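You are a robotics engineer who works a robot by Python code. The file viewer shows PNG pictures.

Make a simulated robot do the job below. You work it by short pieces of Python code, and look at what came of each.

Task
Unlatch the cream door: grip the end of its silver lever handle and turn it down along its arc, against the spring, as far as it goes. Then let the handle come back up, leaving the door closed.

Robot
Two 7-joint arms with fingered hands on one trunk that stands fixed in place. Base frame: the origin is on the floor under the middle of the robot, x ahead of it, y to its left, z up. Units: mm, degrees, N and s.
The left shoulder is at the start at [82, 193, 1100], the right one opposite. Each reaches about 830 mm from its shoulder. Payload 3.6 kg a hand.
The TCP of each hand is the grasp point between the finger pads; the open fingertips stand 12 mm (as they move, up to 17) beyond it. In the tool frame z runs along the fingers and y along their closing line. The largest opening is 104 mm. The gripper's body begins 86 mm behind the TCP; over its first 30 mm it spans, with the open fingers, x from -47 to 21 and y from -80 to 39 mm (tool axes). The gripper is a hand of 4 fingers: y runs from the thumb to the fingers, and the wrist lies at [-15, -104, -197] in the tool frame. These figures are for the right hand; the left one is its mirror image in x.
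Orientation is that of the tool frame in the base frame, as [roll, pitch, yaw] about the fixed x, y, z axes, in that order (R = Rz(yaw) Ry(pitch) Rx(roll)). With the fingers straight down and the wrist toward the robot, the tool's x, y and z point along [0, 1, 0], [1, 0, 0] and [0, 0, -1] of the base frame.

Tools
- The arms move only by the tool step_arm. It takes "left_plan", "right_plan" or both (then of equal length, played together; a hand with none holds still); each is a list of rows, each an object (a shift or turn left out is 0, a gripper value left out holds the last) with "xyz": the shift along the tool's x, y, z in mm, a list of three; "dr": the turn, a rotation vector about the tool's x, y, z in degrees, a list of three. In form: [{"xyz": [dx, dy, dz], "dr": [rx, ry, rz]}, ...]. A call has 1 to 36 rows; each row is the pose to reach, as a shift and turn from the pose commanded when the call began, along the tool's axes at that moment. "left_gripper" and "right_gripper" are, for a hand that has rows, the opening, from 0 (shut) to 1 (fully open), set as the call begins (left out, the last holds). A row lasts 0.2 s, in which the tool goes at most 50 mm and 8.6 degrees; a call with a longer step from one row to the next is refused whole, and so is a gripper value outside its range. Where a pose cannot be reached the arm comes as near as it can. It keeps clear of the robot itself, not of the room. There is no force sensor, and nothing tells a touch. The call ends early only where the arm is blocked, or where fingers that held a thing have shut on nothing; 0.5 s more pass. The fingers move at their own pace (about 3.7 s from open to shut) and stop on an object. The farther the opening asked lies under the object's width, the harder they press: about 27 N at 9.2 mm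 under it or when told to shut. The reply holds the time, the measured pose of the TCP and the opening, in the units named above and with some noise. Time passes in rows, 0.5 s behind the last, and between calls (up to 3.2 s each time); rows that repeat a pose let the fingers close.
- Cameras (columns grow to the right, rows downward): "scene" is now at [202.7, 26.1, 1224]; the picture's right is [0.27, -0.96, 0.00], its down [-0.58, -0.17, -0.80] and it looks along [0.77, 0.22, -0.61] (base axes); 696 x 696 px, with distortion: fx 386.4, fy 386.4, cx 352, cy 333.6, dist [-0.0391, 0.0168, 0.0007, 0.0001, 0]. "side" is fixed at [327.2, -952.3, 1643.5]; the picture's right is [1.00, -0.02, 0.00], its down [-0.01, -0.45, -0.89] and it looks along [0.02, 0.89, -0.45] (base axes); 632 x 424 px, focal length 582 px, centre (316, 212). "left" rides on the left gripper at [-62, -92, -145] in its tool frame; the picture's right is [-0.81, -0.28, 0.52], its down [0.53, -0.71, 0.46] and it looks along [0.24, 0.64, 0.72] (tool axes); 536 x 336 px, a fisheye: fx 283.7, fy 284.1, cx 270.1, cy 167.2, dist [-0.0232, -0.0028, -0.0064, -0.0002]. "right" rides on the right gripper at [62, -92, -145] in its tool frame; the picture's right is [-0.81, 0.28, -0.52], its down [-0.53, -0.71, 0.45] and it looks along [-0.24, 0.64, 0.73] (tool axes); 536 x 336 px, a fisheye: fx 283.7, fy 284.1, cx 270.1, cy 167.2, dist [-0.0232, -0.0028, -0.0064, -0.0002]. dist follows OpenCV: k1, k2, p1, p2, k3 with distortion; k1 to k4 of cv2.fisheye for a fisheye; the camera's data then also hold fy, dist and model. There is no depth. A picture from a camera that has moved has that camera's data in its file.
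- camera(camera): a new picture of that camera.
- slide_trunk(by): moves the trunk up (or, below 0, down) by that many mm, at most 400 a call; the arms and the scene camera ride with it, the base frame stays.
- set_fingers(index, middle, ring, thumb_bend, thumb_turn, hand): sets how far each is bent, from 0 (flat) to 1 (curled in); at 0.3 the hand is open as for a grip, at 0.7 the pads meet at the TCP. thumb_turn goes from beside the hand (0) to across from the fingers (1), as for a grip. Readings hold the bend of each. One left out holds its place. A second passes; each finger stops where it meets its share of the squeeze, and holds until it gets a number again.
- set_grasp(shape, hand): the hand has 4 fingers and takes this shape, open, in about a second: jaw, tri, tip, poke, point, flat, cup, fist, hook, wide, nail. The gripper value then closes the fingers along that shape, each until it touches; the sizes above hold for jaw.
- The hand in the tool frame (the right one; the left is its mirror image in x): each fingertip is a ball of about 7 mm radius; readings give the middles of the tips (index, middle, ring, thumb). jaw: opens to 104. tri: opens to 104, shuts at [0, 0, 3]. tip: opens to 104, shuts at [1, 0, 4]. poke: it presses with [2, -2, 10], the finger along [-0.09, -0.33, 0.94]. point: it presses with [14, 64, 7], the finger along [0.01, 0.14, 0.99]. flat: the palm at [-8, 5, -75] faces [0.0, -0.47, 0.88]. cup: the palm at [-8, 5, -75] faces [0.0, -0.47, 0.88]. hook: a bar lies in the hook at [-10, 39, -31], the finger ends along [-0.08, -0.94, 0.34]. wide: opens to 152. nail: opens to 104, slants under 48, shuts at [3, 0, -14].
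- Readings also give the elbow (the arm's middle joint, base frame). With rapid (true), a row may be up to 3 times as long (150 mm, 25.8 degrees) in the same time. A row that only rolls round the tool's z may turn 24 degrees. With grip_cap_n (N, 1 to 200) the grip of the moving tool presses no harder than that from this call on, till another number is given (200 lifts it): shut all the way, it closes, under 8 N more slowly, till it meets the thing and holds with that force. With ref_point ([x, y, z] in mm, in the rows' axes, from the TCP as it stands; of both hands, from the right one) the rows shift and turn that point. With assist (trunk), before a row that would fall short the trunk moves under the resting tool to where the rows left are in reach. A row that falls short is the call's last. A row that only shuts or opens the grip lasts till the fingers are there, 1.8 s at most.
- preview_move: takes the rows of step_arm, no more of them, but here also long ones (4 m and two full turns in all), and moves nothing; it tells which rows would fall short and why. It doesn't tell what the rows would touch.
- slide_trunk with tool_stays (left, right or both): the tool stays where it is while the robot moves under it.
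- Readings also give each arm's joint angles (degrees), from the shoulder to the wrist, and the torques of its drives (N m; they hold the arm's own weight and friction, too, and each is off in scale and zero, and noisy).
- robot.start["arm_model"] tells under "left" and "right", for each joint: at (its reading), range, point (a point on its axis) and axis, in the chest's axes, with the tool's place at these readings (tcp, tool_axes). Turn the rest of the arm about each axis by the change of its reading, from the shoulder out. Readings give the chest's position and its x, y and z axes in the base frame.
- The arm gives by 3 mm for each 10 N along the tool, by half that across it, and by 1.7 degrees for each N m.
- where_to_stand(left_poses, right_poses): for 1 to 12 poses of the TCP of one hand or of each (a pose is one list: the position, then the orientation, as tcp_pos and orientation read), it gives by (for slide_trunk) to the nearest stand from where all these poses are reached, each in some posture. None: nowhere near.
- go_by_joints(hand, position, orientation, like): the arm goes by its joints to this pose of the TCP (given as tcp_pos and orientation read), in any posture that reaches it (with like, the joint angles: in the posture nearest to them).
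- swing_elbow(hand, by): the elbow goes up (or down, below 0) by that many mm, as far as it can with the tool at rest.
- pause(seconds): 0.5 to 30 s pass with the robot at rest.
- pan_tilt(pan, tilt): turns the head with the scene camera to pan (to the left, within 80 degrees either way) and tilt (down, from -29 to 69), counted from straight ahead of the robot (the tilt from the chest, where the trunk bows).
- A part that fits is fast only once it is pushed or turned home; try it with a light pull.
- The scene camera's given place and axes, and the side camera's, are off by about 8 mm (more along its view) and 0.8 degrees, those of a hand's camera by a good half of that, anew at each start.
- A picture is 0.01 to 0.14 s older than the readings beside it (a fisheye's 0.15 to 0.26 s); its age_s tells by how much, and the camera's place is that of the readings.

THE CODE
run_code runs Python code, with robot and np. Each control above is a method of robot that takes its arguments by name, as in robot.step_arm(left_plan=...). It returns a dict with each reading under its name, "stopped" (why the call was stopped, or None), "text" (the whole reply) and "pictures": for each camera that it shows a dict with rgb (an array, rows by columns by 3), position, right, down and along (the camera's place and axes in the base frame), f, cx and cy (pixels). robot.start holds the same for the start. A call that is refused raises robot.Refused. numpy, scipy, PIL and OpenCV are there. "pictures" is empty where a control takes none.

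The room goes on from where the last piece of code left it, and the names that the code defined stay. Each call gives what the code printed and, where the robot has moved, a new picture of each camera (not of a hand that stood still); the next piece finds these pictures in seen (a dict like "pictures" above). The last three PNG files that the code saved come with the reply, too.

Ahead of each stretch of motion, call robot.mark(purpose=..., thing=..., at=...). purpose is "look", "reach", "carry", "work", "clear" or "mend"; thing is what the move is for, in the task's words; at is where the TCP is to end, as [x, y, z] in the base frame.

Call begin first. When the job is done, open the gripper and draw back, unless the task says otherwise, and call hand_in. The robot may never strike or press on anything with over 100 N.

Request:
begin()

```text
The code runs in /workdir/runs/start0.
time_s: 0.0
left_tcp_pos: [400.2, 125.4, 1190.9]
left_orientation: [-180.0, 0.0, 90.0]
left_finger_gap: 103.8
left_shape: jaw
left_bend: [0.3, 0.3, 0.3, 0.3, 0.97]
left_fingertips: [[-5.3, 58.3, 3.2], [11.0, 58.3, 4.0], [27.6, 60.2, -0.4], [0.3, -59.4, 2.4]]
left_joint angles: [29.5, 142.4, 48.4, 117.2, 122.4, -69.6, 59.3]
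left_joint torques: [5.41, 3.06, 3.33, -5.23, -0.51, 0.42, 0.0]
left_elbow: [115.9, 367.5, 1356.1]
right_tcp_pos: [467.3, -212.5, 1205.1]
right_orientation: [179.9, -0.1, 89.9]
right_finger_gap: 103.8
right_shape: jaw
right_bend: [0.3, 0.3, 0.3, 0.3, 0.97]
right_fingertips: [[6.2, 58.2, 3.5], [-11.1, 59.1, 3.3], [-28.1, 58.4, -0.8], [0.2, -59.2, 2.0]]
right_joint angles: [142.8, 49.0, -53.7, 104.3, -95.6, 115.2, -129.4]
right_joint torques: [10.46, -1.21, 6.05, -1.47, -0.58, -0.49, -0.12]
right_elbow: [286.5, -409.2, 1193.7]
trunk travel left (down, up): [-332.0, 204.0]
chest position: [65.7, -0.6, 1108.8]
chest axes: [[0.8421, 0.0, -0.5393], [0.0, 1.0, 0.0], [0.5393, 0.0, 0.8421]]
head pan, tilt: [15.9, 37.2]
at 0 s; pictures: scene, right, left, side
```

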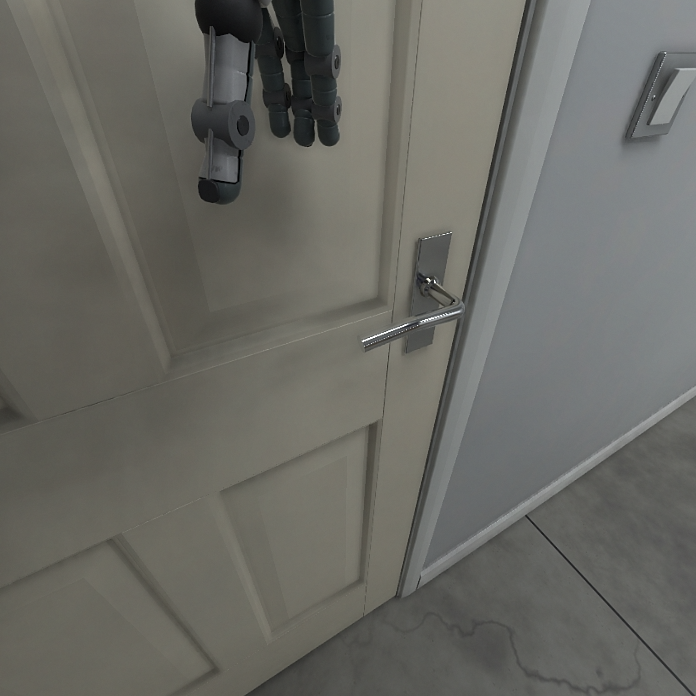

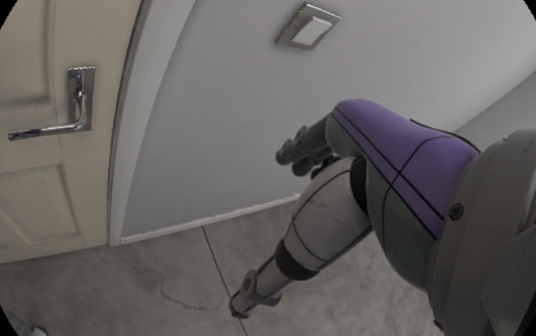

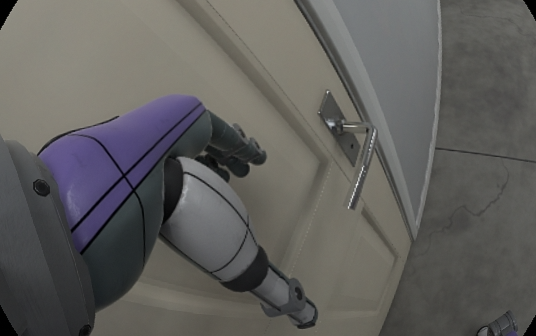

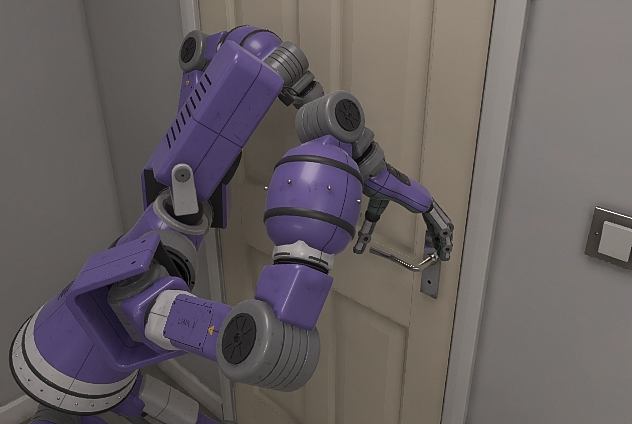

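```python
import cv2, json
from PIL import Image
S=robot.start
print(S.keys())
P=S['pictures']
for k,p in P.items():
    print(k,{a:(b if a!='rgb' else b.shape) for a,b in p.items()})
print(S['arm_model'])
def crop(p,x0,y0,x1,y1,s,name):
    im=p['rgb'][y0:y1,x0:x1]
    im=cv2.resize(im,None,fx=s,fy=s,interpolation=cv2.INTER_CUBIC)
    Image.fromarray(im).save(name)
crop(P['scene'],340,220,490,370,6,'a.png')
crop(P['right'],0,50,120,160,8,'b.png')
crop(P['left'],295,80,405,220,7,'c.png')
```

```text
dict_keys(['stopped', 'text', 'time_s', 'left_tcp_pos', 'left_orientation', 'left_finger_gap', 'left_shape', 'left_bend', 'left_fingertips', 'left_joint angles', 'left_joint torques', 'left_elbow', 'right_tcp_pos', 'right_orientation', 'right_finger_gap', 'right_shape', 'right_bend', 'right_fingertips', 'right_joint angles', 'right_joint torques', 'right_elbow', 'trunk travel left (down, up)', 'chest position', 'chest axes', 'head pan, tilt', 'pictures', 'arm_model'])
scene {'position': array([ 202.7,   26.1, 1224. ]), 'right': array([ 0.2748, -0.9615,  0.    ]), 'down': array([-0.5818, -0.1663, -0.7962]), 'along': array([ 0.7655,  0.2188, -0.6051]), 'f': 386.4, 'cx': 352.0, 'cy': 333.6, 'fy': 386.4, 'dist': array([-0.0391,  0.0168,  0.0007,  0.0001,  0.    ]), 'model': 'radial', 'age_s': 0.05, 'rgb': (696, 696, 3)}
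right {'position': array([ 375.3, -150.9, 1349.9]), 'right': array([ 0.2737, -0.8111,  0.5169]), 'down': array([-0.7139, -0.5315, -0.456 ]), 'along': array([ 0.6446, -0.2442, -0.7245]), 'f': 283.7, 'cx': 270.1, 'cy': 167.2, 'fy': 284.1, 'dist': array([-0.0232, -0.0028, -0.0064, -0.0002]), 'model': 'fisheye', 'age_s': 0.233, 'rgb': (336, 536, 3)}
left {'position': array([ 309.5,   65.6, 1336. ]), 'right': array([-0.2759, -0.8105, -0.5167]), 'down': array([-0.7132,  0.533 , -0.4551]), 'along': array([ 0.6442,  0.2429, -0.7251]), 'f': 283.7, 'cx': 270.1, 'cy': 167.2, 'fy': 284.1, 'dist': array([-0.0232, -0.0028, -0.0064, -0.0002]), 'model': 'fisheye', 'age_s': 0.195, 'rgb': (336, 536, 3)}
side {'position': array([ 327.2, -952.3, 1643.5]), 'right': array([ 0.9998, -0.021 ,  0.    ]), 'down': array([-0.0096, -0.4546, -0.8907]), 'along': array([ 0.0187,  0.8905, -0.4547]), 'f': 582.5, 'cx': 316.0, 'cy': 212.0, 'age_s': 0.052, 'rgb': (424, 632, 3)}
{'left': {'at': [29.48, 142.43, 48.39, 117.19, 122.39, -69.65, 59.25], 'range': [[-66.0, 170.0], [-23.0, 147.0], [-147.0, 147.0], [2.0, 144.0], [-164.0, 164.0], [-115.0, 115.0], [-172.0, 172.0]], 'point': [[20.0, 124.6, 0.0], [20.0, 192.6, 0.0], [-16.5, 249.7, 64.6], [-91.4, 365.5, 236.4], [-51.4, 299.2, 294.2], [45.1, 141.4, 358.5], [96.7, 141.4, 339.3]], 'axis': [[0.0, -1.0, 0.0], [0.8705, 0.0, 0.4922], [0.3901, -0.6097, -0.69], [0.8502, 0.5263, 0.0156], [-0.4928, 0.8058, -0.3283], [-0.299, -0.5112, -0.8058], [-0.9376, 0.0, 0.3478]], 'slides': [False, False, False, False, False, False, False], 'tcp': [239.5, 126.4, 248.7], 'tool_axes': [[0.0, 1.0, 0.0001], [0.842, -0.0001, 0.5394], [0.5394, 0.0001, -0.842]]}, 'right': {'at': [142.81, 48.97, -53.69, 104.33, -95.6, 115.16, -129.43], 'range': [[-66.0, 170.0], [-23.0, 147.0], [-147.0,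 147.0], [2.0, 144.0], [-164.0, 164.0], [-115.0, 115.0], [-172.0, 172.0]], 'point': [[20.0, -124.6, 0.0], [20.0, -192.6, 0.0], [57.1, -263.2, 48.9], [140.8, -412.6, 187.7], [132.9, -365.6, 271.8], [93.9, -228.7, 406.3], [145.4, -228.7, 387.2]], 'axis': [[0.0, -1.0, 0.0], [0.7966, 0.0, -0.6045], [0.3968, -0.7544, 0.5229], [-0.912, -0.3887, 0.1313], [-0.1992, 0.6992, 0.6866], [-0.268, 0.6351, -0.7244], [0.9378, -0.0001, -0.3471]], 'slides': [False, False, False, False, False, False, False], 'tcp': [288.3, -213.7, 296.7], 'tool_axes': [[0.0001, 1.0, -0.0002], [0.8416, 0.0, 0.5401], [0.5401, -0.0002, -0.8416]]}}
at 0 s; pictures: a.png, b.png, c.png
```

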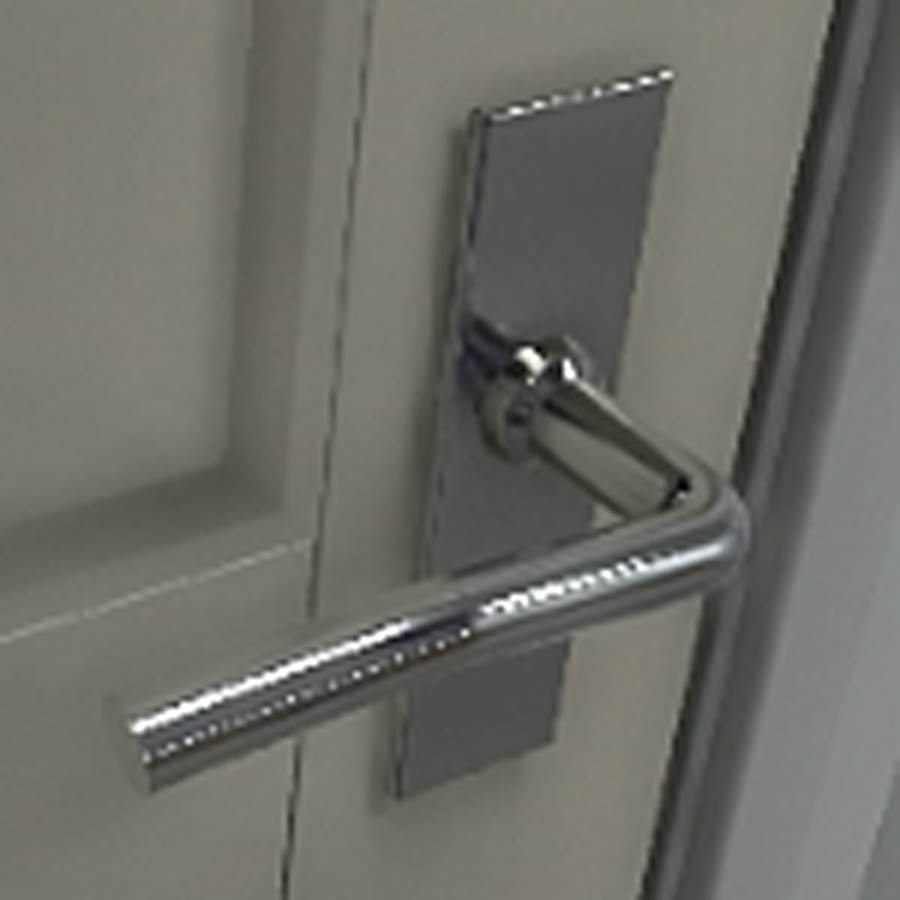

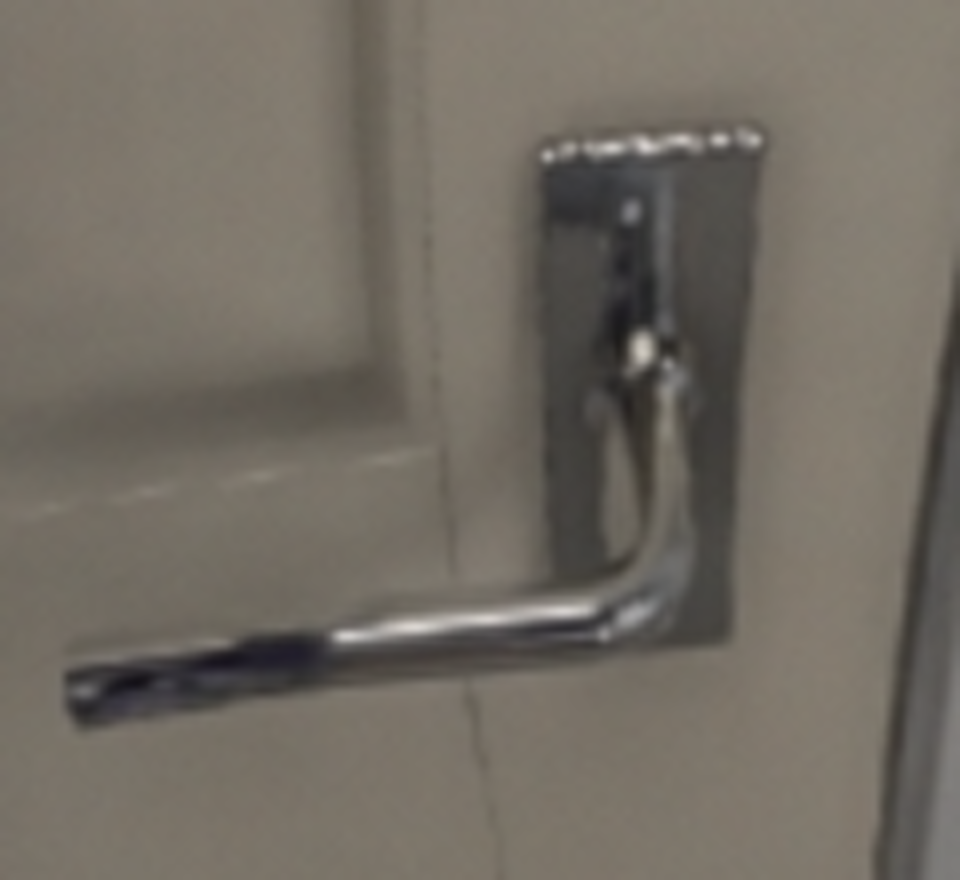

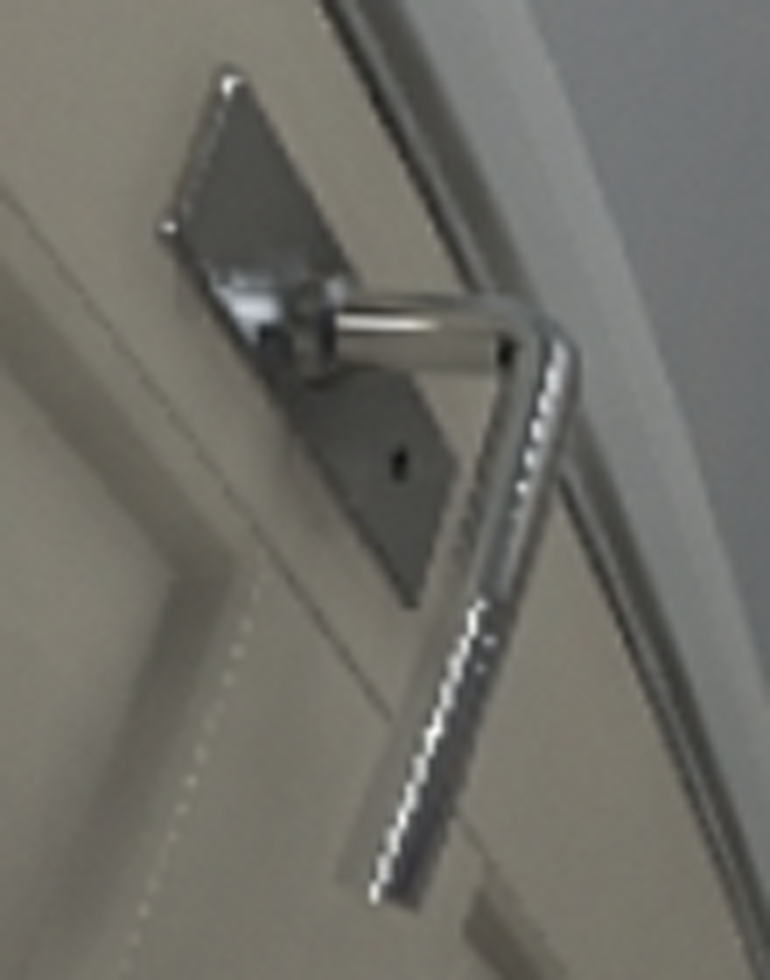

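```python
crop(P['side'],350,215,470,315,8,'a.png')
def ray(p,uv):
    K=np.array([[p['f'],0,p['cx']],[0,p.get('fy',p['f']),p['cy']],[0,0,1.]])
    u=np.array(uv,float).reshape(1,1,2)
    m=p.get('model')
    if m=='fisheye': n=cv2.fisheye.undistortPoints(u,K,np.array(p['dist'],float))[0,0]
    elif m=='radial': n=cv2.undistortPoints(u,K,np.array(p['dist'],float))[0,0]
    else: n=np.array([(uv[0]-K[0,2])/K[0,0],(uv[1]-K[1,2])/K[1,1]])
    d=n[0]*np.array(p['right'])+n[1]*np.array(p['down'])+np.array(p['along'])
    return np.array(p['position'],float),d/np.linalg.norm(d)
def proj(p,X):
    X=np.atleast_2d(np.array(X,float))
    Rm=np.array([p['right'],p['down'],p['along']],float)
    c=(X-np.array(p['position']))@Rm.T
    K=np.array([[p['f'],0,p['cx']],[0,p.get('fy',p['f']),p['cy']],[0,0,1.]])
    m=p.get('model')
    if m=='fisheye': u=cv2.fisheye.projectPoints(c.reshape(-1,1,3),np.zeros(3),np.zeros(3),K,np.array(p['dist'],float))[0]
    elif m=='radial': u=cv2.projectPoints(c.reshape(-1,1,3),np.zeros(3),np.zeros(3),K,np.array(p['dist'],float))[0]
    else: u=cv2.projectPoints(c.reshape(-1,1,3),np.zeros(3),np.zeros(3),K,np.zeros(5))[0]
    return u.reshape(-1,2)
def tri(obs):
    A=np.zeros((3,3));b=np.zeros(3)
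    for p,uv in obs:
        o,d=ray(p,uv);M=np.eye(3)-np.outer(d,d);A+=M;b+=M@o
    X=np.linalg.solve(A,b)
    return X,[np.round(proj(p,X)[0]-uv,1) for p,uv in obs]
sc=lambda x,y:(340+(x+.5)/6-.5,220+(y+.5)/6-.5)
rc=lambda x,y:(0+(x+.5)/8-.5,50+(y+.5)/8-.5)
lc=lambda x,y:(295+(x+.5)/7-.5,80+(y+.5)/7-.5)
F={'TL':dict(scene=sc(480,116),right=rc(545,157),left=lc(170,230)),
'TR':dict(scene=sc(674,74),right=rc(763,138),left=lc(235,78)),
'BL':dict(scene=sc(402,799),left=lc(413,607)),
'BR':dict(scene=sc(553,741),right=rc(732,640),left=lc(457,463)),
'end':dict(scene=sc(133,745),right=rc(72,690),left=lc(378,893)),
'hub':dict(scene=sc(540,405),right=rc(650,385),left=lc(330,330)),
'elbow':dict(scene=sc(708,530),right=rc(645,610),left=lc(540,345)),
}
for k,v in F.items():
    X,e=tri([(P[c],uv) for c,uv in v.items()]);print(k,np.round(X,1),e)
```

```text
TL [ 578.7   63.3 1065.8] [array([-1.2, -2.5]), array([ 1.4, -0.4]), array([1.7, 2. ])]
TR [ 606.2   34.2 1065.9] [array([-2.4, -2.6]), array([1.2, 0.7]), array([1.5, 0.8])]
BL [583.5  63.  907.4] [array([-0.2,  0. ]), array([ 0.1, -0.1])]
BR [607.   34.4 913.8] [array([-0. , -1.4]), array([0.6, 0.4]), array([0.1, 1.1])]
end [ 471.4   95.7 1003.6] [array([-2.2, -1.9]), array([0.8, 0.5]), array([1.2, 0.4])]
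hub [ 591.4   46.8 1004.2] [array([-0.6, -1.8]), array([0.7, 0.9]), array([0.1, 0.9])]
elbow [ 553.7   12.8 1005.9] [array([ 0.2, -1.8]), array([ 0.9, -0.2]), array([0.6, 1.8])]
at 0 s; pictures: a.png
```

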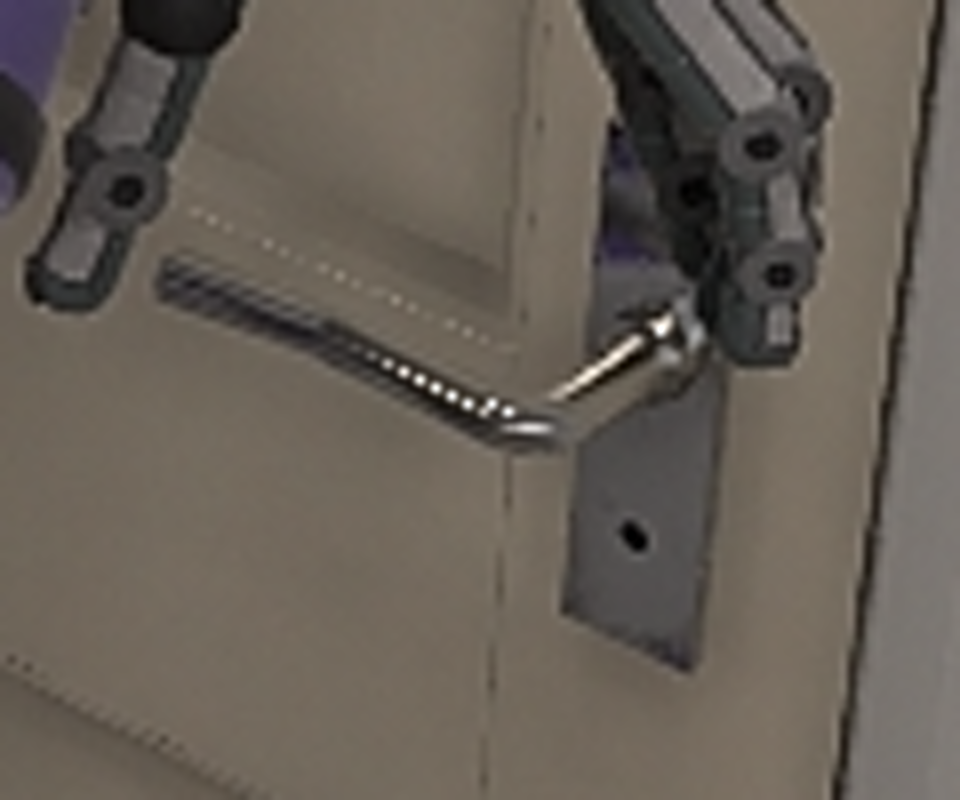

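```python
from scipy.optimize import least_squares
from scipy.spatial.transform import Rotation as Rot
dc=lambda x,y:(350+(x+.5)/8-.5,215+(y+.5)/8-.5)
F['BL']['side']=dc(565,610);F['BR']['side']=dc(695,675);F['end']['side']=dc(160,278);F['elbow']['side']=dc(535,432);F['hub']['side']=dc(680,345)
def adj(p,v):
    q=dict(p);Rr=Rot.from_rotvec(np.radians(v[3:6])).as_matrix()
    q['position']=np.array(p['position'])+v[:3]
    for a in('right','down','along'):q[a]=Rr@np.array(p[a])
    return q
cams=['scene','right','left','side']
def model(x):
    H=x[:3];a=np.radians(x[3]);n=np.array([np.cos(a),np.sin(a),0]);u=np.array([-np.sin(a),np.cos(a),0]);z=np.array([0,0,1.])
    w,ht,hb,so,L,hh,cut=x[4:11]
    return dict(TL=H+u*w+z*ht,TR=H-u*w+z*ht,BL=H+u*w-z*hb,BR=H-u*w-z*hb,hub=H-n*hh,elbow=H-n*(so-cut)+u*cut,end=H-n*so+u*L),n,u
# horizontal lines on door / wall
lines=[('scene',[(0,432),(170,381),(390,310)]),('scene',[(421,585),(526,516),(695,395)]),('right',[(122,244),(203,225),(295,201)])]
def res(x):
    M,n,u=model(x);r=[]
    C={c:adj(P[c],x[11+6*i:17+6*i]) for i,c in enumerate(cams)}
    for k,v in F.items():
        for c,uv in v.items(): r+=list((proj(C[c],M[k])[0]-uv)/(0.5 if k in('TL','TR','BL','BR') else 0.9))
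    for i,c in enumerate(cams):
        s=1 if c in('scene','side') else .55
        r+=list(x[11+6*i:14+6*i]/(5*s))+list(x[14+6*i:17+6*i]/(.5*s))
    for c,pts in lines:
        d0=ray(C[c],pts[0])[1];d1=ray(C[c],pts[-1])[1];nn=np.cross(d0,d1);nn/=np.linalg.norm(nn)
        r.append(np.degrees(nn@u)/0.4)
    r.append((x[10]-2)/1.5)
    return np.array(r)
x0=np.r_[593,48,1004,45,20,60,90,55,117,3,2,np.zeros(24)]
sol=least_squares(res,x0)
cov=np.linalg.inv(sol.jac.T@sol.jac)
print(np.round(sol.x[:11],1),np.round(np.sqrt(np.diag(cov))[:11],1),sol.cost)
print(np.round(sol.x[11:].reshape(4,6),2));print(np.round(sol.fun,1))
M,n,u=model(sol.x);print({k:np.round(v,1) for k,v in M.items()})
C={c:adj(P[c],sol.x[11+6*i:17+6*i]) for i,c in enumerate(cams)}
```

```text
[ 591.2   49.7 1008.    44.8   20.3   60.7   90.2   53.6  118.5    1.6
    1.8] [3.8 2.5 4.5 0.3 0.3 1.2 1.3 1.1 1.4 1.  0.6] 22.49746552908464
[[-0.31  4.38  4.18 -0.44 -0.12 -0.02]
 [ 0.49 -0.57  1.87  0.08  0.04  0.05]
 [-0.53 -0.58 -2.5   0.15 -0.14  0.05]
 [ 0.44 -0.57 -2.12 -0.47  0.1  -0.36]]
[ 1.1 -0.   0.2 -0.7  1.2  1.7 -1.8 -0.4  0.7  0.4  0.3 -1.6 -0.3  0.1
 -0.4 -0.6  0.5  0.5  0.9  0.1 -0.3  0.3 -0.6  0.2  0.4 -0.1 -0.2 -0.4
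 -0.5  0.5  0.7 -0.3  0.9 -1.7 -0.2 -0.4 -0.7  0.1 -1.4 -0.2 -3.   1.3
  0.7  1.1 -0.1 -0.6 -0.5  1.1  0.5 -0.2 -0.1  0.9  0.8 -0.9 -0.2 -0.
  0.2 -0.2  0.7  0.3  0.1  0.2 -0.2 -0.2 -0.9  0.6 -0.5  0.2  0.1 -0.1
 -0.4 -0.9  0.2 -0.7  0.4 -0.8  0.6 -0.1]
{'TL': array([ 576.9,   64.1, 1068.8]), 'TR': array([ 605.6,   35.3, 1068.8]), 'BL': array([576.9,  64.1, 917.8]), 'BR': array([605.6,  35.3, 917.8]), 'hub': array([ 590.1,   48.6, 1008. ]), 'elbow': array([ 553.2,   14.4, 1008. ]), 'end': array([ 469.6,   95.9, 1008. ])}
at 0 s; pictures: none, as the robot has not moved
```

```python
from scipy.spatial.transform import Slerp
H=sol.x[:3].copy();so=sol.x[7];L=sol.x[8];Z=np.array([0,0,1.])
def Rof(o):return Rot.from_euler('xyz',o,degrees=True).as_matrix()
def eul(Rm):return Rot.from_matrix(Rm).as_euler('xyz',degrees=True)
def graspR(pitch):
    a=np.radians(pitch);z=n*np.cos(a)-Z*np.sin(a);return np.c_[u,np.cross(z,u),z]
def arc(p,Rm,deg,Hc=None):
    Hc=H if Hc is None else Hc
    Q=Rot.from_rotvec(-n*np.radians(deg)).as_matrix();return Hc+Q@(p-Hc),Q@Rm
def rows(cur,poses):
    p0,R0=cur
    return [dict(xyz=[float(v) for v in R0.T@(p-p0)],dr=[float(v) for v in np.degrees(Rot.from_matrix(R0.T@Rm).as_rotvec())]) for p,Rm in poses]
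def interp(a,b,N,ease=True):
    s=Slerp([0,1],Rot.from_matrix([a[1],b[1]]));o=[]
    for i in range(1,N+1):
        t=i/N
        if ease:t=t*t*(3-2*t)
        o.append((a[0]+(b[0]-a[0])*t,s(t).as_matrix()))
    return o
cur=(np.array(S['right_tcp_pos']),Rof(S['right_orientation']))
G=H-n*so+u*(L-17)
print(G,arc(G,np.eye(3),45)[0])
for pitch in (0,10,20):
    Rg=graspR(pitch);pre=(G-Rg[:,2]*65,Rg)
    ps=[pre,(G,Rg)]+[arc(G,Rg,d) for d in(15,30,45,60,70)]
    print(pitch,robot.where_to_stand(right_poses=[[float(v) for v in np.r_[p,eul(Rm)]] for p,Rm in ps])['text'])
    path=interp(cur,pre,18)+[(G,Rg)]+[arc(G,Rg,d) for d in range(7,71,7)]
    print(robot.preview_move(right_plan=rows(cur,path))['text'])
```

```text
[ 481.6231724    83.83402446 1008.03810723] [502.58679214  62.75599637 936.2682594 ]
0 by: 0.0
right hand would fall short: row 8, 9, 10, 11, 12, 13, 14, 15, 16, 17, 18, 19, 20, 21, 22, 23, 24, 25, 26, 27, 28, 29 (row 8: joint 4 at its end (1 is at the shoulder); short by 18.0 mm and 5.0 degrees; another posture of the arm reaches the last pose; with assist the robot looks for a place from which the rows are in reach)
right fingertips at the last pose, as now bent (base frame): [[491.0, 77.0, 927.0], [495.0, 74.0, 943.0], [496.0, 67.0, 959.0], [569.0, -3.0, 892.0]]
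10 by: 0.0
right hand would fall short: row 8, 9, 10, 11, 12, 13, 14, 15, 16, 17, 18, 19, 20, 21, 22, 23, 24, 25, 26, 27, 28, 29 (row 8: joint 4 at its end (1 is at the shoulder); short by 4.0 mm and 1.0 degrees; another posture of the arm reaches the last pose; with assist the robot looks for a place from which the rows are in reach)
right fingertips at the last pose, as now bent (base frame): [[499.0, 83.0, 926.0], [503.0, 80.0, 942.0], [504.0, 74.0, 959.0], [561.0, -10.0, 893.0]]
20 by: 0.0
right hand would fall short: row 9, 10, 11, 12, 13, 14, 15, 16, 17, 18, 19, 20, 21, 22, 23, 24, 25, 26, 27, 28, 29 (row 9: joint 4 at its end (1 is at the shoulder); short by 13.0 mm and 3.0 degrees; another posture of the arm reaches the last pose; with assist the robot looks for a place from which the rows are in reach)
right fingertips at the last pose, as now bent (base frame): [[508.0, 88.0, 925.0], [512.0, 85.0, 941.0], [513.0, 79.0, 958.0], [553.0, -15.0, 893.0]]
at 0 s; pictures: scene, side
```

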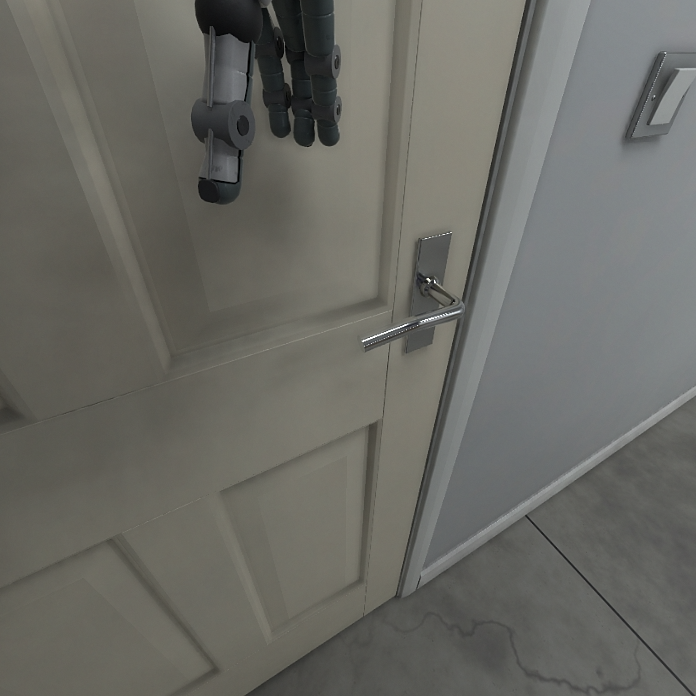

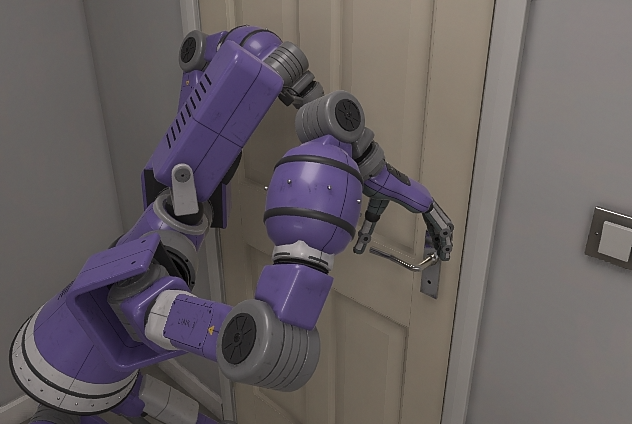

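```python
AM=S['arm_model']
def fk(q,side='right',rd=S):
    m=AM[side];Rm=np.eye(3);t=np.zeros(3);pts=[];axs=[]
    for i in range(7):
        p=np.array(m['point'][i]);a=np.array(m['axis'][i]);a=a/np.linalg.norm(a)
        pts.append(Rm@p+t);axs.append(Rm@a)
        Q=Rot.from_rotvec(a*np.radians(q[i]-m['at'][i])).as_matrix()
        t=t+Rm@(p-Q@p);Rm=Rm@Q
    Cc=np.array(rd['chest axes']).T;c0=np.array(rd['chest position'])
    return c0+Cc@(Rm@np.array(m['tcp'])+t),Cc@Rm@np.array(m['tool_axes']).T,c0+np.array(pts)@Cc.T,np.array(axs)@Cc.T
q0=np.array(S['right_joint angles'])
f=fk(q0);print(f[0],eul(f[1]),'\n',np.round(f[2]))
print(np.round(fk(np.array(S['left_joint angles']),'left')[2]))
sh=f[2][1];W=np.array([-15,-104,-197.])
def ik(p,Rm,qs,side='right',w=0.02):
    rg=np.array(AM[side]['range'])
    def r(q):
        a=fk(q,side);return np.r_[a[0]-p,5*np.degrees(Rot.from_matrix(Rm.T@a[1]).as_rotvec()),w*(q-qs)]
    s=least_squares(r,np.clip(qs,rg[:,0]+.1,rg[:,1]-.1),bounds=(rg[:,0],rg[:,1]))
    return s.x,np.linalg.norm(s.fun[:6])
for pitch in (10,20):
    Rg=graspR(pitch);pre=(G-Rg[:,2]*55,Rg)
    q=q0
    for p,Rm in interp(cur,pre,12,False)+[(G,Rg)]+[arc(G,Rg,d) for d in(20,40,60)]:
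        w=p+Rm@W;q,e=ik(p,Rm,q)
        print(np.round(p),np.round(w),round(np.linalg.norm(w-sh)),np.round(q),round(e,1),np.round(fk(q)[2][3]))
```

```text
[ 468.49747663 -214.67512335 1203.03838884] [-1.79999428e+02 -6.37121967e-03  8.99096176e+01] 
 [[  83. -125. 1098.]
 [  83. -193. 1098.]
 [ 140. -264. 1119.]
 [ 285. -413. 1191.]
 [ 324. -366. 1266.]
 [ 364. -230. 1400.]
 [ 397. -230. 1356.]]
[[  83.  124. 1098.]
 [  83.  192. 1098.]
 [  87.  249. 1172.]
 [ 116.  365. 1357.]
 [ 181.  299. 1384.]
 [ 297.  141. 1386.]
 [ 330.  141. 1342.]]
[ 465. -191. 1189.] [ 341. -221. 1373.] 378 [ 139.   52.  -51.  114.  -97.  108. -125.] 0.0 [ 280. -424. 1175.]
[ 463. -169. 1174.] [ 322. -215. 1341.] 342 [ 135.   54.  -49.  122.  -99.  101. -122.] 0.0 [ 274. -434. 1158.]
[ 461. -148. 1158.] [ 305. -208. 1306.] 306 [ 130.   57.  -48.  130. -104.   93. -118.] 0.0 [ 267. -443. 1142.]
[ 459. -126. 1143.] [ 292. -202. 1270.] 271 [ 125.   59.  -48.  138. -111.   86. -114.] 0.0 [ 260. -450. 1125.]
[ 457. -105. 1127.] [ 282. -195. 1232.] 240 [ 120.   61.  -49.  144. -121.   79. -111.] 2.0 [ 255. -455. 1108.]
[ 455.  -83. 1111.] [ 275. -187. 1192.] 214 [ 121.   62.  -58.  144. -130.   68. -108.] 23.7 [ 251. -457. 1108.]
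[ 453.  -62. 1096.] [ 271. -178. 1152.] 197 [ 122.   63.  -70.  144. -144.   56. -102.] 40.1 [ 248. -459. 1107.]
[ 451.  -40. 1080.] [ 271. -169. 1110.] 190 [ 102.   60.  -61.  144. -164.   50. -102.] 47.5 [ 256. -449. 1046.]
[ 449.  -19. 1064.] [ 274. -158. 1069.] 197 [  57.   33.  -26.  144. -164.   46. -142.] 41.7 [ 219. -352.  865.]
[ 447.    3. 1049.] [ 281. -145. 1028.] 216 [  43.   21.  -23.  144. -164.   35. -161.] 23.8 [ 162. -294.  812.]
[ 445.   24. 1033.] [ 291. -131.  988.] 243 [  36.   18.  -26.  144. -164.   26. -170.] 0.0 [ 127. -278.  799.]
[ 443.   46. 1018.] [ 303. -115.  949.] 278 [  36.   21.  -31.  136. -164.    9. -172.] 3.3 [ 126. -291.  803.]
[ 482.   84. 1008.] [342. -76. 940.] 325 [  44.   16.  -35.  125. -164.    7. -172.] 10.2 [ 167. -264.  805.]
[486.  79. 973.] [362. -97. 914.] 348 [  58.   32.  -46.  120. -164.   -4. -172.] 36.3 [ 216. -343.  858.]
[498.  67. 943.] [ 387. -122.  900.] 370 [  77.   44.  -62.  114. -164.  -11. -172.] 68.3 [ 262. -391.  934.]
[517.  48. 920.] [ 414. -149.  899.] 389 [ 103.   49.  -85.  110. -164.  -13. -172.] 102.4 [ 298. -408. 1023.]
[ 465. -191. 1190.] [ 344. -220. 1375.] 382 [ 139.   51.  -52.  113.  -96.  109. -126.] 0.0 [ 282. -422. 1177.]
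[ 464. -169. 1175.] [ 327. -213. 1347.] 349 [ 136.   53.  -50.  121.  -99.  102. -123.] 0.0 [ 278. -430. 1162.]
[ 462. -148. 1161.] [ 312. -206. 1316.] 317 [ 131.   55.  -49.  128. -102.   95. -120.] 0.0 [ 273. -437. 1147.]
[ 460. -126. 1146.] [ 300. -199. 1284.] 286 [ 127.   57.  -48.  135. -108.   89. -117.] 0.0 [ 269. -443. 1131.]
[ 458. -104. 1131.] [ 290. -191. 1250.] 257 [ 122.   58.  -49.  141. -116.   82. -114.] 0.0 [ 266. -446. 1115.]
[ 456.  -83. 1116.] [ 283. -184. 1215.] 232 [ 119.   59.  -52.  144. -125.   75. -111.] 8.1 [ 265. -448. 1104.]
[ 454.  -61. 1101.] [ 279. -175. 1179.] 213 [ 120.   59.  -61.  144. -134.   65. -109.] 24.7 [ 264. -449. 1103.]
[ 452.  -39. 1086.] [ 278. -166. 1142.] 202 [ 120.   60.  -71.  144. -149.   55. -103.] 35.9 [ 264. -448. 1098.]
[ 451.  -18. 1071.] [ 279. -156. 1106.] 200 [  97.   54.  -59.  144. -164.   51. -108.] 38.9 [ 272. -432. 1024.]
[ 449.    4. 1057.] [ 283. -145. 1069.] 208 [  61.   32.  -32.  144. -164.   48. -143.] 31.5 [ 234. -348.  871.]
[ 447.   26. 1042.] [ 290. -133. 1032.] 226 [  48.   22.  -28.  144. -164.   40. -160.] 15.0 [ 184. -297.  820.]
[ 445.   47. 1027.] [ 299. -119.  996.] 250 [  42.   20.  -30.  142. -164.   30. -169.] 0.0 [ 155. -284.  807.]
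[ 482.   84. 1008.] [336. -82. 978.] 301 [  46.   14.  -34.  131. -164.   25. -172.] 2.8 [ 178. -254.  806.]
[486.  79. 973.] [347. -93. 950.] 319 [  58.   31.  -44.  126. -164.   14. -172.] 29.3 [ 221. -339.  857.]
[498.  67. 943.] [ 364. -111.  929.] 338 [  77.   44.  -60.  122. -164.    7. -172.] 61.7 [ 263. -390.  934.]
[517.  48. 920.] [ 385. -132.  918.] 357 [ 103.   49.  -83.  119. -164.    5. -172.] 96.2 [ 297. -409. 1024.]
at 0 s; pictures: none, as the robot has not moved
```

```python
rng=np.random.default_rng(0)
qS={'right':q0,'left':np.array(S['left_joint angles'])}
FL=np.diag([-1,-1,1.])
def dd(p):return (H-np.array(p))@n
for side in('right','left'):
  rg=np.array(AM[side]['range'])
  for flip,pitch in((0,10),(0,30),(1,0),(1,-15)):
    Rg=graspR(pitch)@(FL if flip else np.eye(3));out=[]
    for k in range(25):
        qs=rg[:,0]+(rg[:,1]-rg[:,0])*rng.random(7) if k else qS[side]
        q,e=ik(G,Rg,qs,side,0.01)
        if e<1:
            q2=q
            for d in(20,40,60):q2,e2=ik(*arc(G,Rg,d),q2,side)
            el=fk(q,side)[2][3]
            out.append((np.abs(q-qS[side]).sum(),np.round(q),np.round(el),round(dd(el)),np.round(q2),round(e2,1)))
    out.sort(key=lambda a:a[0]);print(side,flip,pitch)
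    for o in out[:6]:print('  ',round(o[0]),*o[1:])
```

```text
right 0 10
   464 [ 123.   30. -125.  126.  118.   77.  -49.] [ 366. -327. 1083.] 426 [ 133.   28. -145.  111.   95.   65.  -73.] 0.0
   475 [ 135.   20. -139.  126.  124.   90.  -42.] [ 380. -282. 1140.] 384 [ 134.   27. -147.  111.   96.   66.  -73.] 0.0
   528 [ 51.  23. -45. 126. -54. -13.  80.] [ 193. -296.  823.] 526 [ 49.  26. -32. 111. -65.  29.  43.] 0.0
   532 [ 48.  20. -42. 126. -43. -10.  67.] [ 182. -284.  815.] 525 [ 51.  29. -36. 111. -59.  25.  39.] 0.0
   537 [ 45.  17. -38. 126. -17.  -8.  39.] [ 169. -267.  806.] 522 [ 58.  36. -46. 111. -37.  18.  21.] 0.0
   541 [ 43.  15. -36. 126.   3.  -7.  17.] [ 162. -256.  801.] 520 [ 63.  39. -53. 111. -17.  16.   4.] 0.0
right 0 30
   355 [  52.   14.  -34.  135. -164.   43. -168.] [ 207. -250.  816.] 484 [ 103.   47.  -81.  125. -164.   24. -172.] 89.3
   355 [  52.   14.  -34.  135. -164.   43. -168.] [ 207. -250.  816.] 484 [ 103.   47.  -81.  125. -164.   24. -172.] 89.3
   355 [  52.   14.  -34.  135. -164.   43. -168.] [ 207. -250.  816.] 484 [ 103.   47.  -81.  125. -164.   24. -172.] 89.3
   479 [ 122.   38. -108.  135.  149.   56.  -70.] [ 344. -365. 1084.] 468 [ 126.   34. -129.  125.  128.   55. -107.] 0.0
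   549 [ 73.  33. -57. 135.  -8. -41.  56.] [ 273. -341.  898.] 501 [ 78.  43. -74. 125. -33. -25.  26.] 0.0
   551 [ 79.  36. -63. 135. -13. -42.  65.] [ 286. -353.  921.] 501 [ 84.  44. -80. 125. -38. -28.  35.] 0.0
right 1 0
   366 [ 105.   28.  -69.  134. -137.   78.   54.] [ 359. -317. 1018.] 423 [ 148.   -4. -144.  128. -164.   88.   86.] 0.0
   372 [ 111.   30.  -75.  134. -136.   74.   59.] [ 362. -325. 1047.] 426 [ 148.   -4. -144.  128. -164.   88.   86.] 0.0
   377 [ 116.   31.  -80.  134. -136.   71.   62.] [ 364. -329. 1069.] 428 [ 148.   -4. -144.  128. -164.   88.   86.] 0.0
   389 [ 126.   32.  -90.  134. -135.   64.   69.] [ 363. -332. 1114.] 431 [ 148.   -4. -144.  128. -164.   88.   86.] 0.0
   395 [  64.   -7.  -31.  134. -162.  109.    6.] [ 263. -138.  847.] 366 [ 148.   -4. -144.  128. -164.   88.   86.] 0.0
   457 [ 150.   27. -113.  134.   41.  -48.  -91.] [ 345. -313. 1220.] 430 [ 144.    1. -140.  128.   13.  -89. -100.] 0.0
right 1 -15
   402 [  71.   20.  -50.  137. -160.   76.   32.] [ 285. -281.  875.] 451 [  23.  -23.  -12.  126. -164.   49. -100.] 8.6
   407 [  66.   16.  -45.  137. -160.   78.   25.] [ 269. -260.  855.] 447 [  23.  -23.  -12.  126. -164.   49. -100.] 8.6
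   414 [  61.   10.  -40.  137. -161.   81.   17.] [ 248. -229.  834.] 440 [  23.  -23.  -12.  126. -164.   49. -100.] 8.6
   421 [  99.   33.  -76.  137. -161.   65.   61.] [ 338. -340.  991.] 454 [  23.  -23.  -12.  126. -164.   49. -100.] 8.6
   421 [  99.   33.  -76.  137. -161.   65.   61.] [ 338. -340.  992.] 454 [  23.  -23.  -12.  126. -164.   49. -100.] 8.6
   423 [  54.    1.  -34.  137. -163.   84.    6.] [ 219. -184.  816.] 429 [  23.  -23.  -12.  126. -164.   49. -100.] 8.6
left 0 10
   504 [  42.   -7.  -46.  114. -112.  -77.   57.] [150. 132. 798.] 255 [  53.  -20.  -43.   75. -109. -110.  133.] 0.0
   513 [  31.  -19.  -37.  114. -125.  -62.   66.] [ 98.  74. 808.] 333 [  50.  -23.  -38.   75. -114. -106.  135.] 0.0
   519 [  49.   -1.  -53.  114. -106.  -87.   54.] [188. 164. 804.] 206 [  57.  -17.  -48.   75. -104. -115.  132.] 0.0
   524 [  29.  -22.  -35.  114. -129.  -59.   68.] [ 86.  59. 814.] 351 [  50.  -23.  -38.   75. -114. -106.  135.] 0.0
   528 [  28.  -23.  -35.  114. -130.  -58.   69.] [ 83.  55. 816.] 357 [  50.  -23.  -38.   75. -114. -106.  135.] 0.0
   545 [  62.    7.  -64.  114.  -97. -102.   51.] [245. 202. 830.] 138 [  57.  -17.  -48.   75. -104. -115.  132.] 0.0
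left 0 30
   514 [  38.  -23.  -41.  120. -103.  -75.   42.] [132.  52. 822.] 324 [  40.  -18.  -41.   98. -103.  -89.  124.] 0.0
   514 [  38.  -23.  -41.  120. -103.  -75.   42.] [132.  52. 822.] 324 [  40.  -18.  -41.   98. -103.  -89.  124.] 0.0
   550 [  62.   -3.  -57.  120.  -86. -107.   40.] [247. 153. 834.] 171 [  55.   -5.  -56.   98.  -86. -110.  123.] 0.0
   560 [  68.    1.  -62.  120.  -82. -115.   41.] [275. 172. 852.] 138 [  58.   -3.  -60.   98.  -82. -114.  123.] 0.0
   560 [  68.    1.  -62.  120.  -82. -115.   41.] [275. 172. 852.] 138 [  58.   -3.  -60.   98.  -82. -114.  123.] 0.0
   658 [  42.  -20.  -43.  120.   80.   79. -139.] [149.  69. 818.] 300 [ 42. -16. -43.  98.  80.  92. -56.] 0.0
left 1 0
   595 [ 155.    4. -116.  115.   83. -102.  -33.] [ 354.  186. 1254.] 72 [ 139.    2. -127.  121.   34. -105.   25.] 0.0
   599 [ 166.   -2. -125.  115.   91.  -89.  -32.] [ 321.  155. 1297.] 117 [ 148.   -6. -135.  121.   42.  -97.   36.] 0.0
   917 [ 170.   -6. -129.  115.  -86.   83.  148.] [ 305.  138. 1312.] 141 [ 116.   15. -101.  121. -164.  115.  172.] 29.6
left 1 -15
   501 [ 52. -23. -42. 114. 100. 106.  38.] [198.  52. 842.] 277 [ 43. -15. -43. 108. 107.  79. 111.] 0.0
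   501 [ 52. -23. -42. 114. 100. 106.  38.] [198.  52. 842.] 277 [ 43. -15. -43. 108. 107.  79. 111.] 0.0
   501 [ 52. -23. -42. 114. 100. 106.  38.] [198.  52. 842.] 277 [ 43. -15. -43. 108. 107.  79. 111.] 0.0
   501 [ 52. -23. -42. 114. 100. 106.  38.] [198.  52. 842.] 277 [ 43. -15. -43. 108. 107.  79. 111.] 0.0
   501 [ 52. -23. -42. 114. 100. 106.  38.] [198.  52. 842.] 277 [ 43. -15. -43. 108. 107.  79. 111.] 0.0
   505 [ 58. -17. -45. 114. 106. 114.  40.] [226.  79. 843.] 239 [ 47. -11. -47. 108. 111.  85. 113.] 0.0
at 0 s; pictures: none, as the robot has not moved
```

```python
hp=np.array([[6,66,10],[-28,67,7],[0,-67,9],[24,74,-40],[-47,74,-40],[62,-92,-145],[-15,-104,-197]],float)
LH=np.array([[340,125,1185],[460,120,1185],[460,153,1185],[309,65,1336],[202,26,1224]],float)
def sweep(qa,qb,show=False):
    A=fk(qa)[0];B=fk(qb)[0];dev=0;md=1e9;ml=1e9;mz=1e9;ln=0;last=A
    for t in np.linspace(0,1,21):
        a=fk(qa+(qb-qa)*t);pts=a[0]+hp@a[1].T
        s=np.clip((a[0]-A)@(B-A)/((B-A)@(B-A)),0,1);dv=np.linalg.norm(a[0]-A-s*(B-A))
        d=min(dd(p) for p in pts);l=np.min(np.linalg.norm(pts[:,None]-LH[None],axis=2))
        dev=max(dev,dv);md=min(md,d);ml=min(ml,l);mz=min(mz,a[0][2]);ln+=np.linalg.norm(a[0]-last);last=a[0]
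        if show:print(round(t,2),np.round(a[0]),np.round(a[1][:,2],2),round(dv),round(d),round(l))
    return np.round([dev,md,ml,mz,ln])
def ik_el(p,Rm,qs,ez):
    rg=np.array(AM['right']['range'])
    def r(q):
        a=fk(q);return np.r_[a[0]-p,5*np.degrees(Rot.from_matrix(Rm.T@a[1]).as_rotvec()),0.3*(a[2][3][2]-ez),0.001*(q-qs)]
    s=least_squares(r,qs,bounds=(rg[:,0],rg[:,1]));return s.x,np.linalg.norm(s.fun[:7])
for pitch in(10,15,20):
    Rg=graspR(pitch)
    for ez in(830,870,910,960,1020):
        q,e=ik_el(G-Rg[:,2]*55,Rg,np.array([73,33,-57,135,-30,-41,70.]),ez)
        q2=q;tr=[]
        for d in(0,20,40,60):
            q2,e2=ik(*arc(G,Rg,d),q2);tr.append(round(q2[5]))
        print(pitch,ez,np.round(q),round(e,1),sweep(q0,q),tr)
```

```text
10 830 [ 44.  31. -41. 136. -50. -14.  78.] 0.0 [  90.   65.   69. 1018.  421.] [-12, 5, 19, 28]
10 870 [ 56.  40. -55. 136. -66. -26. 100.] 0.0 [  79.   46.   78. 1018.  401.] [-24, -21, -23, -23]
10 910 [ 69.  45. -69. 136. -70. -37. 108.] 0.0 [  87.   38.   81. 1018.  405.] [-35, -30, -28, -26]
10 960 [ 86.  47. -87. 136. -70. -49. 114.] 0.0 [  97.   30.   77. 1018.  416.] [-48, -42, -37, -33]
10 1020 [ 106.   45. -108.  136.  -69.  -63.  121.] 0.0 [ 110.   21.   62. 1018.  439.] [-62, -56, -51, -46]
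15 830 [ 46.  30. -39. 140. -18. -19.  48.] 0.0 [ 141.   80.   27. 1022.  509.] [-17, -7, 2, 8]
15 870 [ 57.  39. -52. 140. -42. -27.  79.] 0.0 [ 101.   68.   62. 1022.  424.] [-24, -12, 3, 14]
15 910 [ 69.  44. -64. 140. -52. -35.  94.] 0.0 [  91.   56.   66. 1022.  408.] [-32, -23, -19, -18]
15 960 [ 85.  48. -82. 140. -57. -45. 105.] 0.0 [  94.   46.   68. 1022.  410.] [-43, -37, -31, -26]
15 1020 [ 105.   47. -103.  140.  -59.  -57.  114.] 0.0 [ 104.   37.   63. 1022.  428.] [-56, -51, -45, -40]
20 830 [ 48.  28. -37. 142.  -1. -28.  33.] 0.0 [ 178.   73.   19. 1027.  595.] [-24, -15, -8, -2]
20 870 [ 58.  37. -48. 142. -21. -31.  60.] 0.0 [ 138.   73.   32. 1027.  491.] [-27, -18, -10, -3]
20 910 [ 69.  43. -60. 142. -33. -36.  78.] 0.0 [ 117.   73.   48. 1027.  442.] [-33, -24, -16, -7]
20 960 [ 84.  48. -76. 142. -42. -43.  94.] 0.0 [ 107.   62.   52. 1027.  424.] [-41, -34, -28, -22]
20 1020 [103.  48. -96. 142. -48. -53. 106.] 0.0 [ 108.   52.   55. 1027.  428.] [-52, -47, -42, -36]
at 0 s; pictures: none, as the robot has not moved
```

```python
Rg=graspR(10)
q,e=ik_el(G-Rg[:,2]*55,Rg,np.array([73,33,-57,135,-30,-41,70.]),880)
print(sweep(q0,q,True))
for pitch in (5,10):
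  Rg=graspR(pitch)
  for back,side_,dz in((55,0,0),(70,0,0),(70,30,-10),(70,60,-20),(85,40,-30),(90,80,-40)):
    for ez in(840,880,920):
        p=G-Rg[:,2]*back-u*side_+Z*dz
        q,e=ik_el(p,Rg,np.array([73,33,-57,135,-30,-41,70.]),ez)
        print(pitch,back,side_,dz,ez,np.round(q),round(e,1),sweep(q0,q))
```

```text
0.0 [ 468. -215. 1203.] [-0.  0. -1.] 0 204 228
0.05 [ 484. -177. 1182.] [-0.01  0.18 -0.98] 20 174 221
0.1 [ 495. -140. 1164.] [-0.03  0.37 -0.93] 35 148 218
0.15 [ 501. -104. 1148.] [-0.06  0.54 -0.84] 46 126 211
0.2 [ 503.  -70. 1135.] [-0.09  0.7  -0.71] 55 104 175
0.25 [ 502.  -39. 1125.] [-0.1   0.83 -0.55] 61 85 144
0.3 [ 499.  -12. 1117.] [-0.1   0.92 -0.37] 67 70 118
0.35 [ 495.   11. 1111.] [-0.08  0.98 -0.17] 72 59 98
0.4 [ 491.   30. 1107.] [-0.03  1.    0.01] 77 51 85
0.45 [ 487.   45. 1103.] [0.06 0.98 0.18] 80 46 79
0.5 [ 483.   56. 1099.] [0.17 0.94 0.31] 81 43 81
0.55 [ 480.   64. 1094.] [0.3  0.87 0.4 ] 80 43 90
0.6 [ 477.   68. 1088.] [0.43 0.79 0.43] 77 45 104
0.65 [ 474.   71. 1081.] [0.56 0.72 0.41] 72 48 121
0.7 [ 470.   72. 1073.] [0.67 0.65 0.35] 66 52 109
0.75 [ 466.   71. 1064.] [0.75 0.61 0.26] 57 56 98
0.8 [ 462.   69. 1054.] [0.8  0.59 0.15] 47 61 88
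0.85 [ 457.   66. 1045.] [0.81 0.59 0.03] 37 66 83
0.9 [ 452.   61. 1036.] [ 0.79  0.61 -0.07] 25 72 89
0.95 [ 447.   54. 1027.] [ 0.75  0.65 -0.14] 13 78 105
1.0 [ 443.   46. 1018.] [ 0.7   0.69 -0.17] 0 86 118
[  81.   43.   79. 1018.  401.]
5 55 0 0 840 [ 47.  34. -48. 133. -89. -19. 117.] 0.0 [  89.   25.   95. 1013.  419.]
5 55 0 0 880 [ 60.  41. -62. 133. -86. -33. 118.] 0.0 [  96.   23.   98. 1013.  419.]
5 55 0 0 920 [ 74.  45. -77. 133. -83. -44. 120.] 0.0 [ 103.   19.   94. 1013.  424.]
5 70 0 0 840 [ 44.  35. -45. 135. -91. -18. 118.] 0.0 [  94.   32.   99. 1014.  420.]
5 70 0 0 880 [ 57.  43. -60. 135. -87. -32. 119.] 0.0 [ 100.   30.  102. 1014.  418.]
5 70 0 0 920 [ 71.  47. -76. 135. -84. -43. 120.] 0.0 [ 106.   27.   99. 1014.  422.]
5 70 30 -10 840 [  41.   36.  -39.  131. -110.  -15.  140.] 0.0 [ 116.   19.  123. 1001.  430.]
5 70 30 -10 880 [ 53.  44. -53. 131. -97. -28. 132.] 0.0 [ 112.   25.  121. 1004.  418.]
5 70 30 -10 920 [ 67.  50. -70. 131. -91. -40. 131.] 0.0 [ 115.   24.  118. 1004.  418.]
5 70 60 -20 840 [  40.   36.  -33.  127. -133.  -14.  167.] 0.0 [143.   7. 150. 990. 456.]
5 70 60 -20 880 [  51.   45.  -48.  127. -108.  -26.  147.] 0.0 [126.  18. 141. 992. 429.]
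5 70 60 -20 920 [ 64.  51. -64. 127. -99. -37. 142.] 0.0 [125.  20. 136. 994. 423.]
5 85 40 -30 840 [  36.   37.  -35.  130. -131.  -16.  162.] 0.0 [147.  14. 152. 979. 469.]
5 85 40 -30 880 [  48.   47.  -50.  130. -108.  -29.  143.] 0.0 [132.  24. 147. 983. 444.]
5 85 40 -30 920 [ 63.  52. -68. 130. -99. -40. 138.] 0.0 [131.  25. 142. 985. 438.]
5 90 80 -40 840 [  38.   42.  -34.  125. -135.  -21.  172.] 5.9 [157.  15. 181. 973. 474.]
5 90 80 -40 880 [  44.   47.  -42.  125. -124.  -27.  163.] 0.0 [150.  20. 179. 973. 461.]
5 90 80 -40 920 [  57.   54.  -59.  125. -110.  -37.  153.] 0.0 [144.  24. 172. 974. 447.]
10 55 0 0 840 [ 47.  33. -45. 136. -57. -17.  87.] 0.0 [  82.   57.   70. 1018.  410.]
10 55 0 0 880 [ 59.  41. -58. 136. -67. -29. 102.] 0.0 [  81.   43.   79. 1018.  401.]
10 55 0 0 920 [ 72.  45. -73. 136. -70. -39. 109.] 0.0 [  89.   36.   81. 1018.  406.]
10 70 0 0 840 [ 44.  35. -42. 139. -55. -16.  85.] 0.0 [  82.   66.   75. 1020.  407.]
10 70 0 0 880 [ 56.  43. -56. 139. -67. -28. 102.] 0.0 [  81.   51.   83. 1020.  397.]
10 70 0 0 920 [ 70.  48. -71. 139. -70. -39. 109.] 0.0 [  89.   44.   85. 1020.  402.]
10 70 30 -10 840 [ 41.  35. -36. 135. -66. -10.  98.] 0.0 [  85.   58.   90. 1010.  391.]
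10 70 30 -10 880 [ 52.  44. -49. 135. -76. -22. 114.] 0.0 [  89.   46.  106. 1010.  386.]
10 70 30 -10 920 [ 65.  50. -64. 135. -78. -33. 119.] 0.0 [  96.   41.  107. 1010.  391.]
10 70 60 -20 840 [  40.   35.  -30.  131. -103.   -5.  139.] 0.0 [ 106.   30.  126. 1000.  402.]
10 70 60 -20 880 [ 49.  45. -43. 131. -91. -18. 131.] 0.0 [ 102.   36.  126. 1000.  390.]
10 70 60 -20 920 [ 62.  52. -58. 131. -87. -29. 132.] 0.0 [ 106.   36.  126. 1000.  391.]
10 85 40 -30 840 [  36.   37.  -32.  134. -102.   -7.  135.] 0.0 [110.  38. 132. 992. 415.]
10 85 40 -30 880 [ 46.  47. -45. 134. -91. -21. 128.] 0.0 [107.  43. 134. 993. 405.]
10 85 40 -30 920 [ 60.  53. -61. 134. -87. -33. 129.] 0.0 [111.  41. 133. 993. 405.]
10 90 80 -40 840 [  37.   40.  -28.  129. -134.  -10.  172.] 4.4 [144.  26. 174. 980. 450.]
10 90 80 -40 880 [  42.   47.  -36.  129. -114.  -17.  155.] 0.0 [130.  34. 167. 981. 426.]
10 90 80 -40 920 [  54.   55.  -52.  129. -101.  -28.  146.] 0.0 [125.  39. 162. 983. 414.]
at 0 s; pictures: none, as the robot has not moved
```

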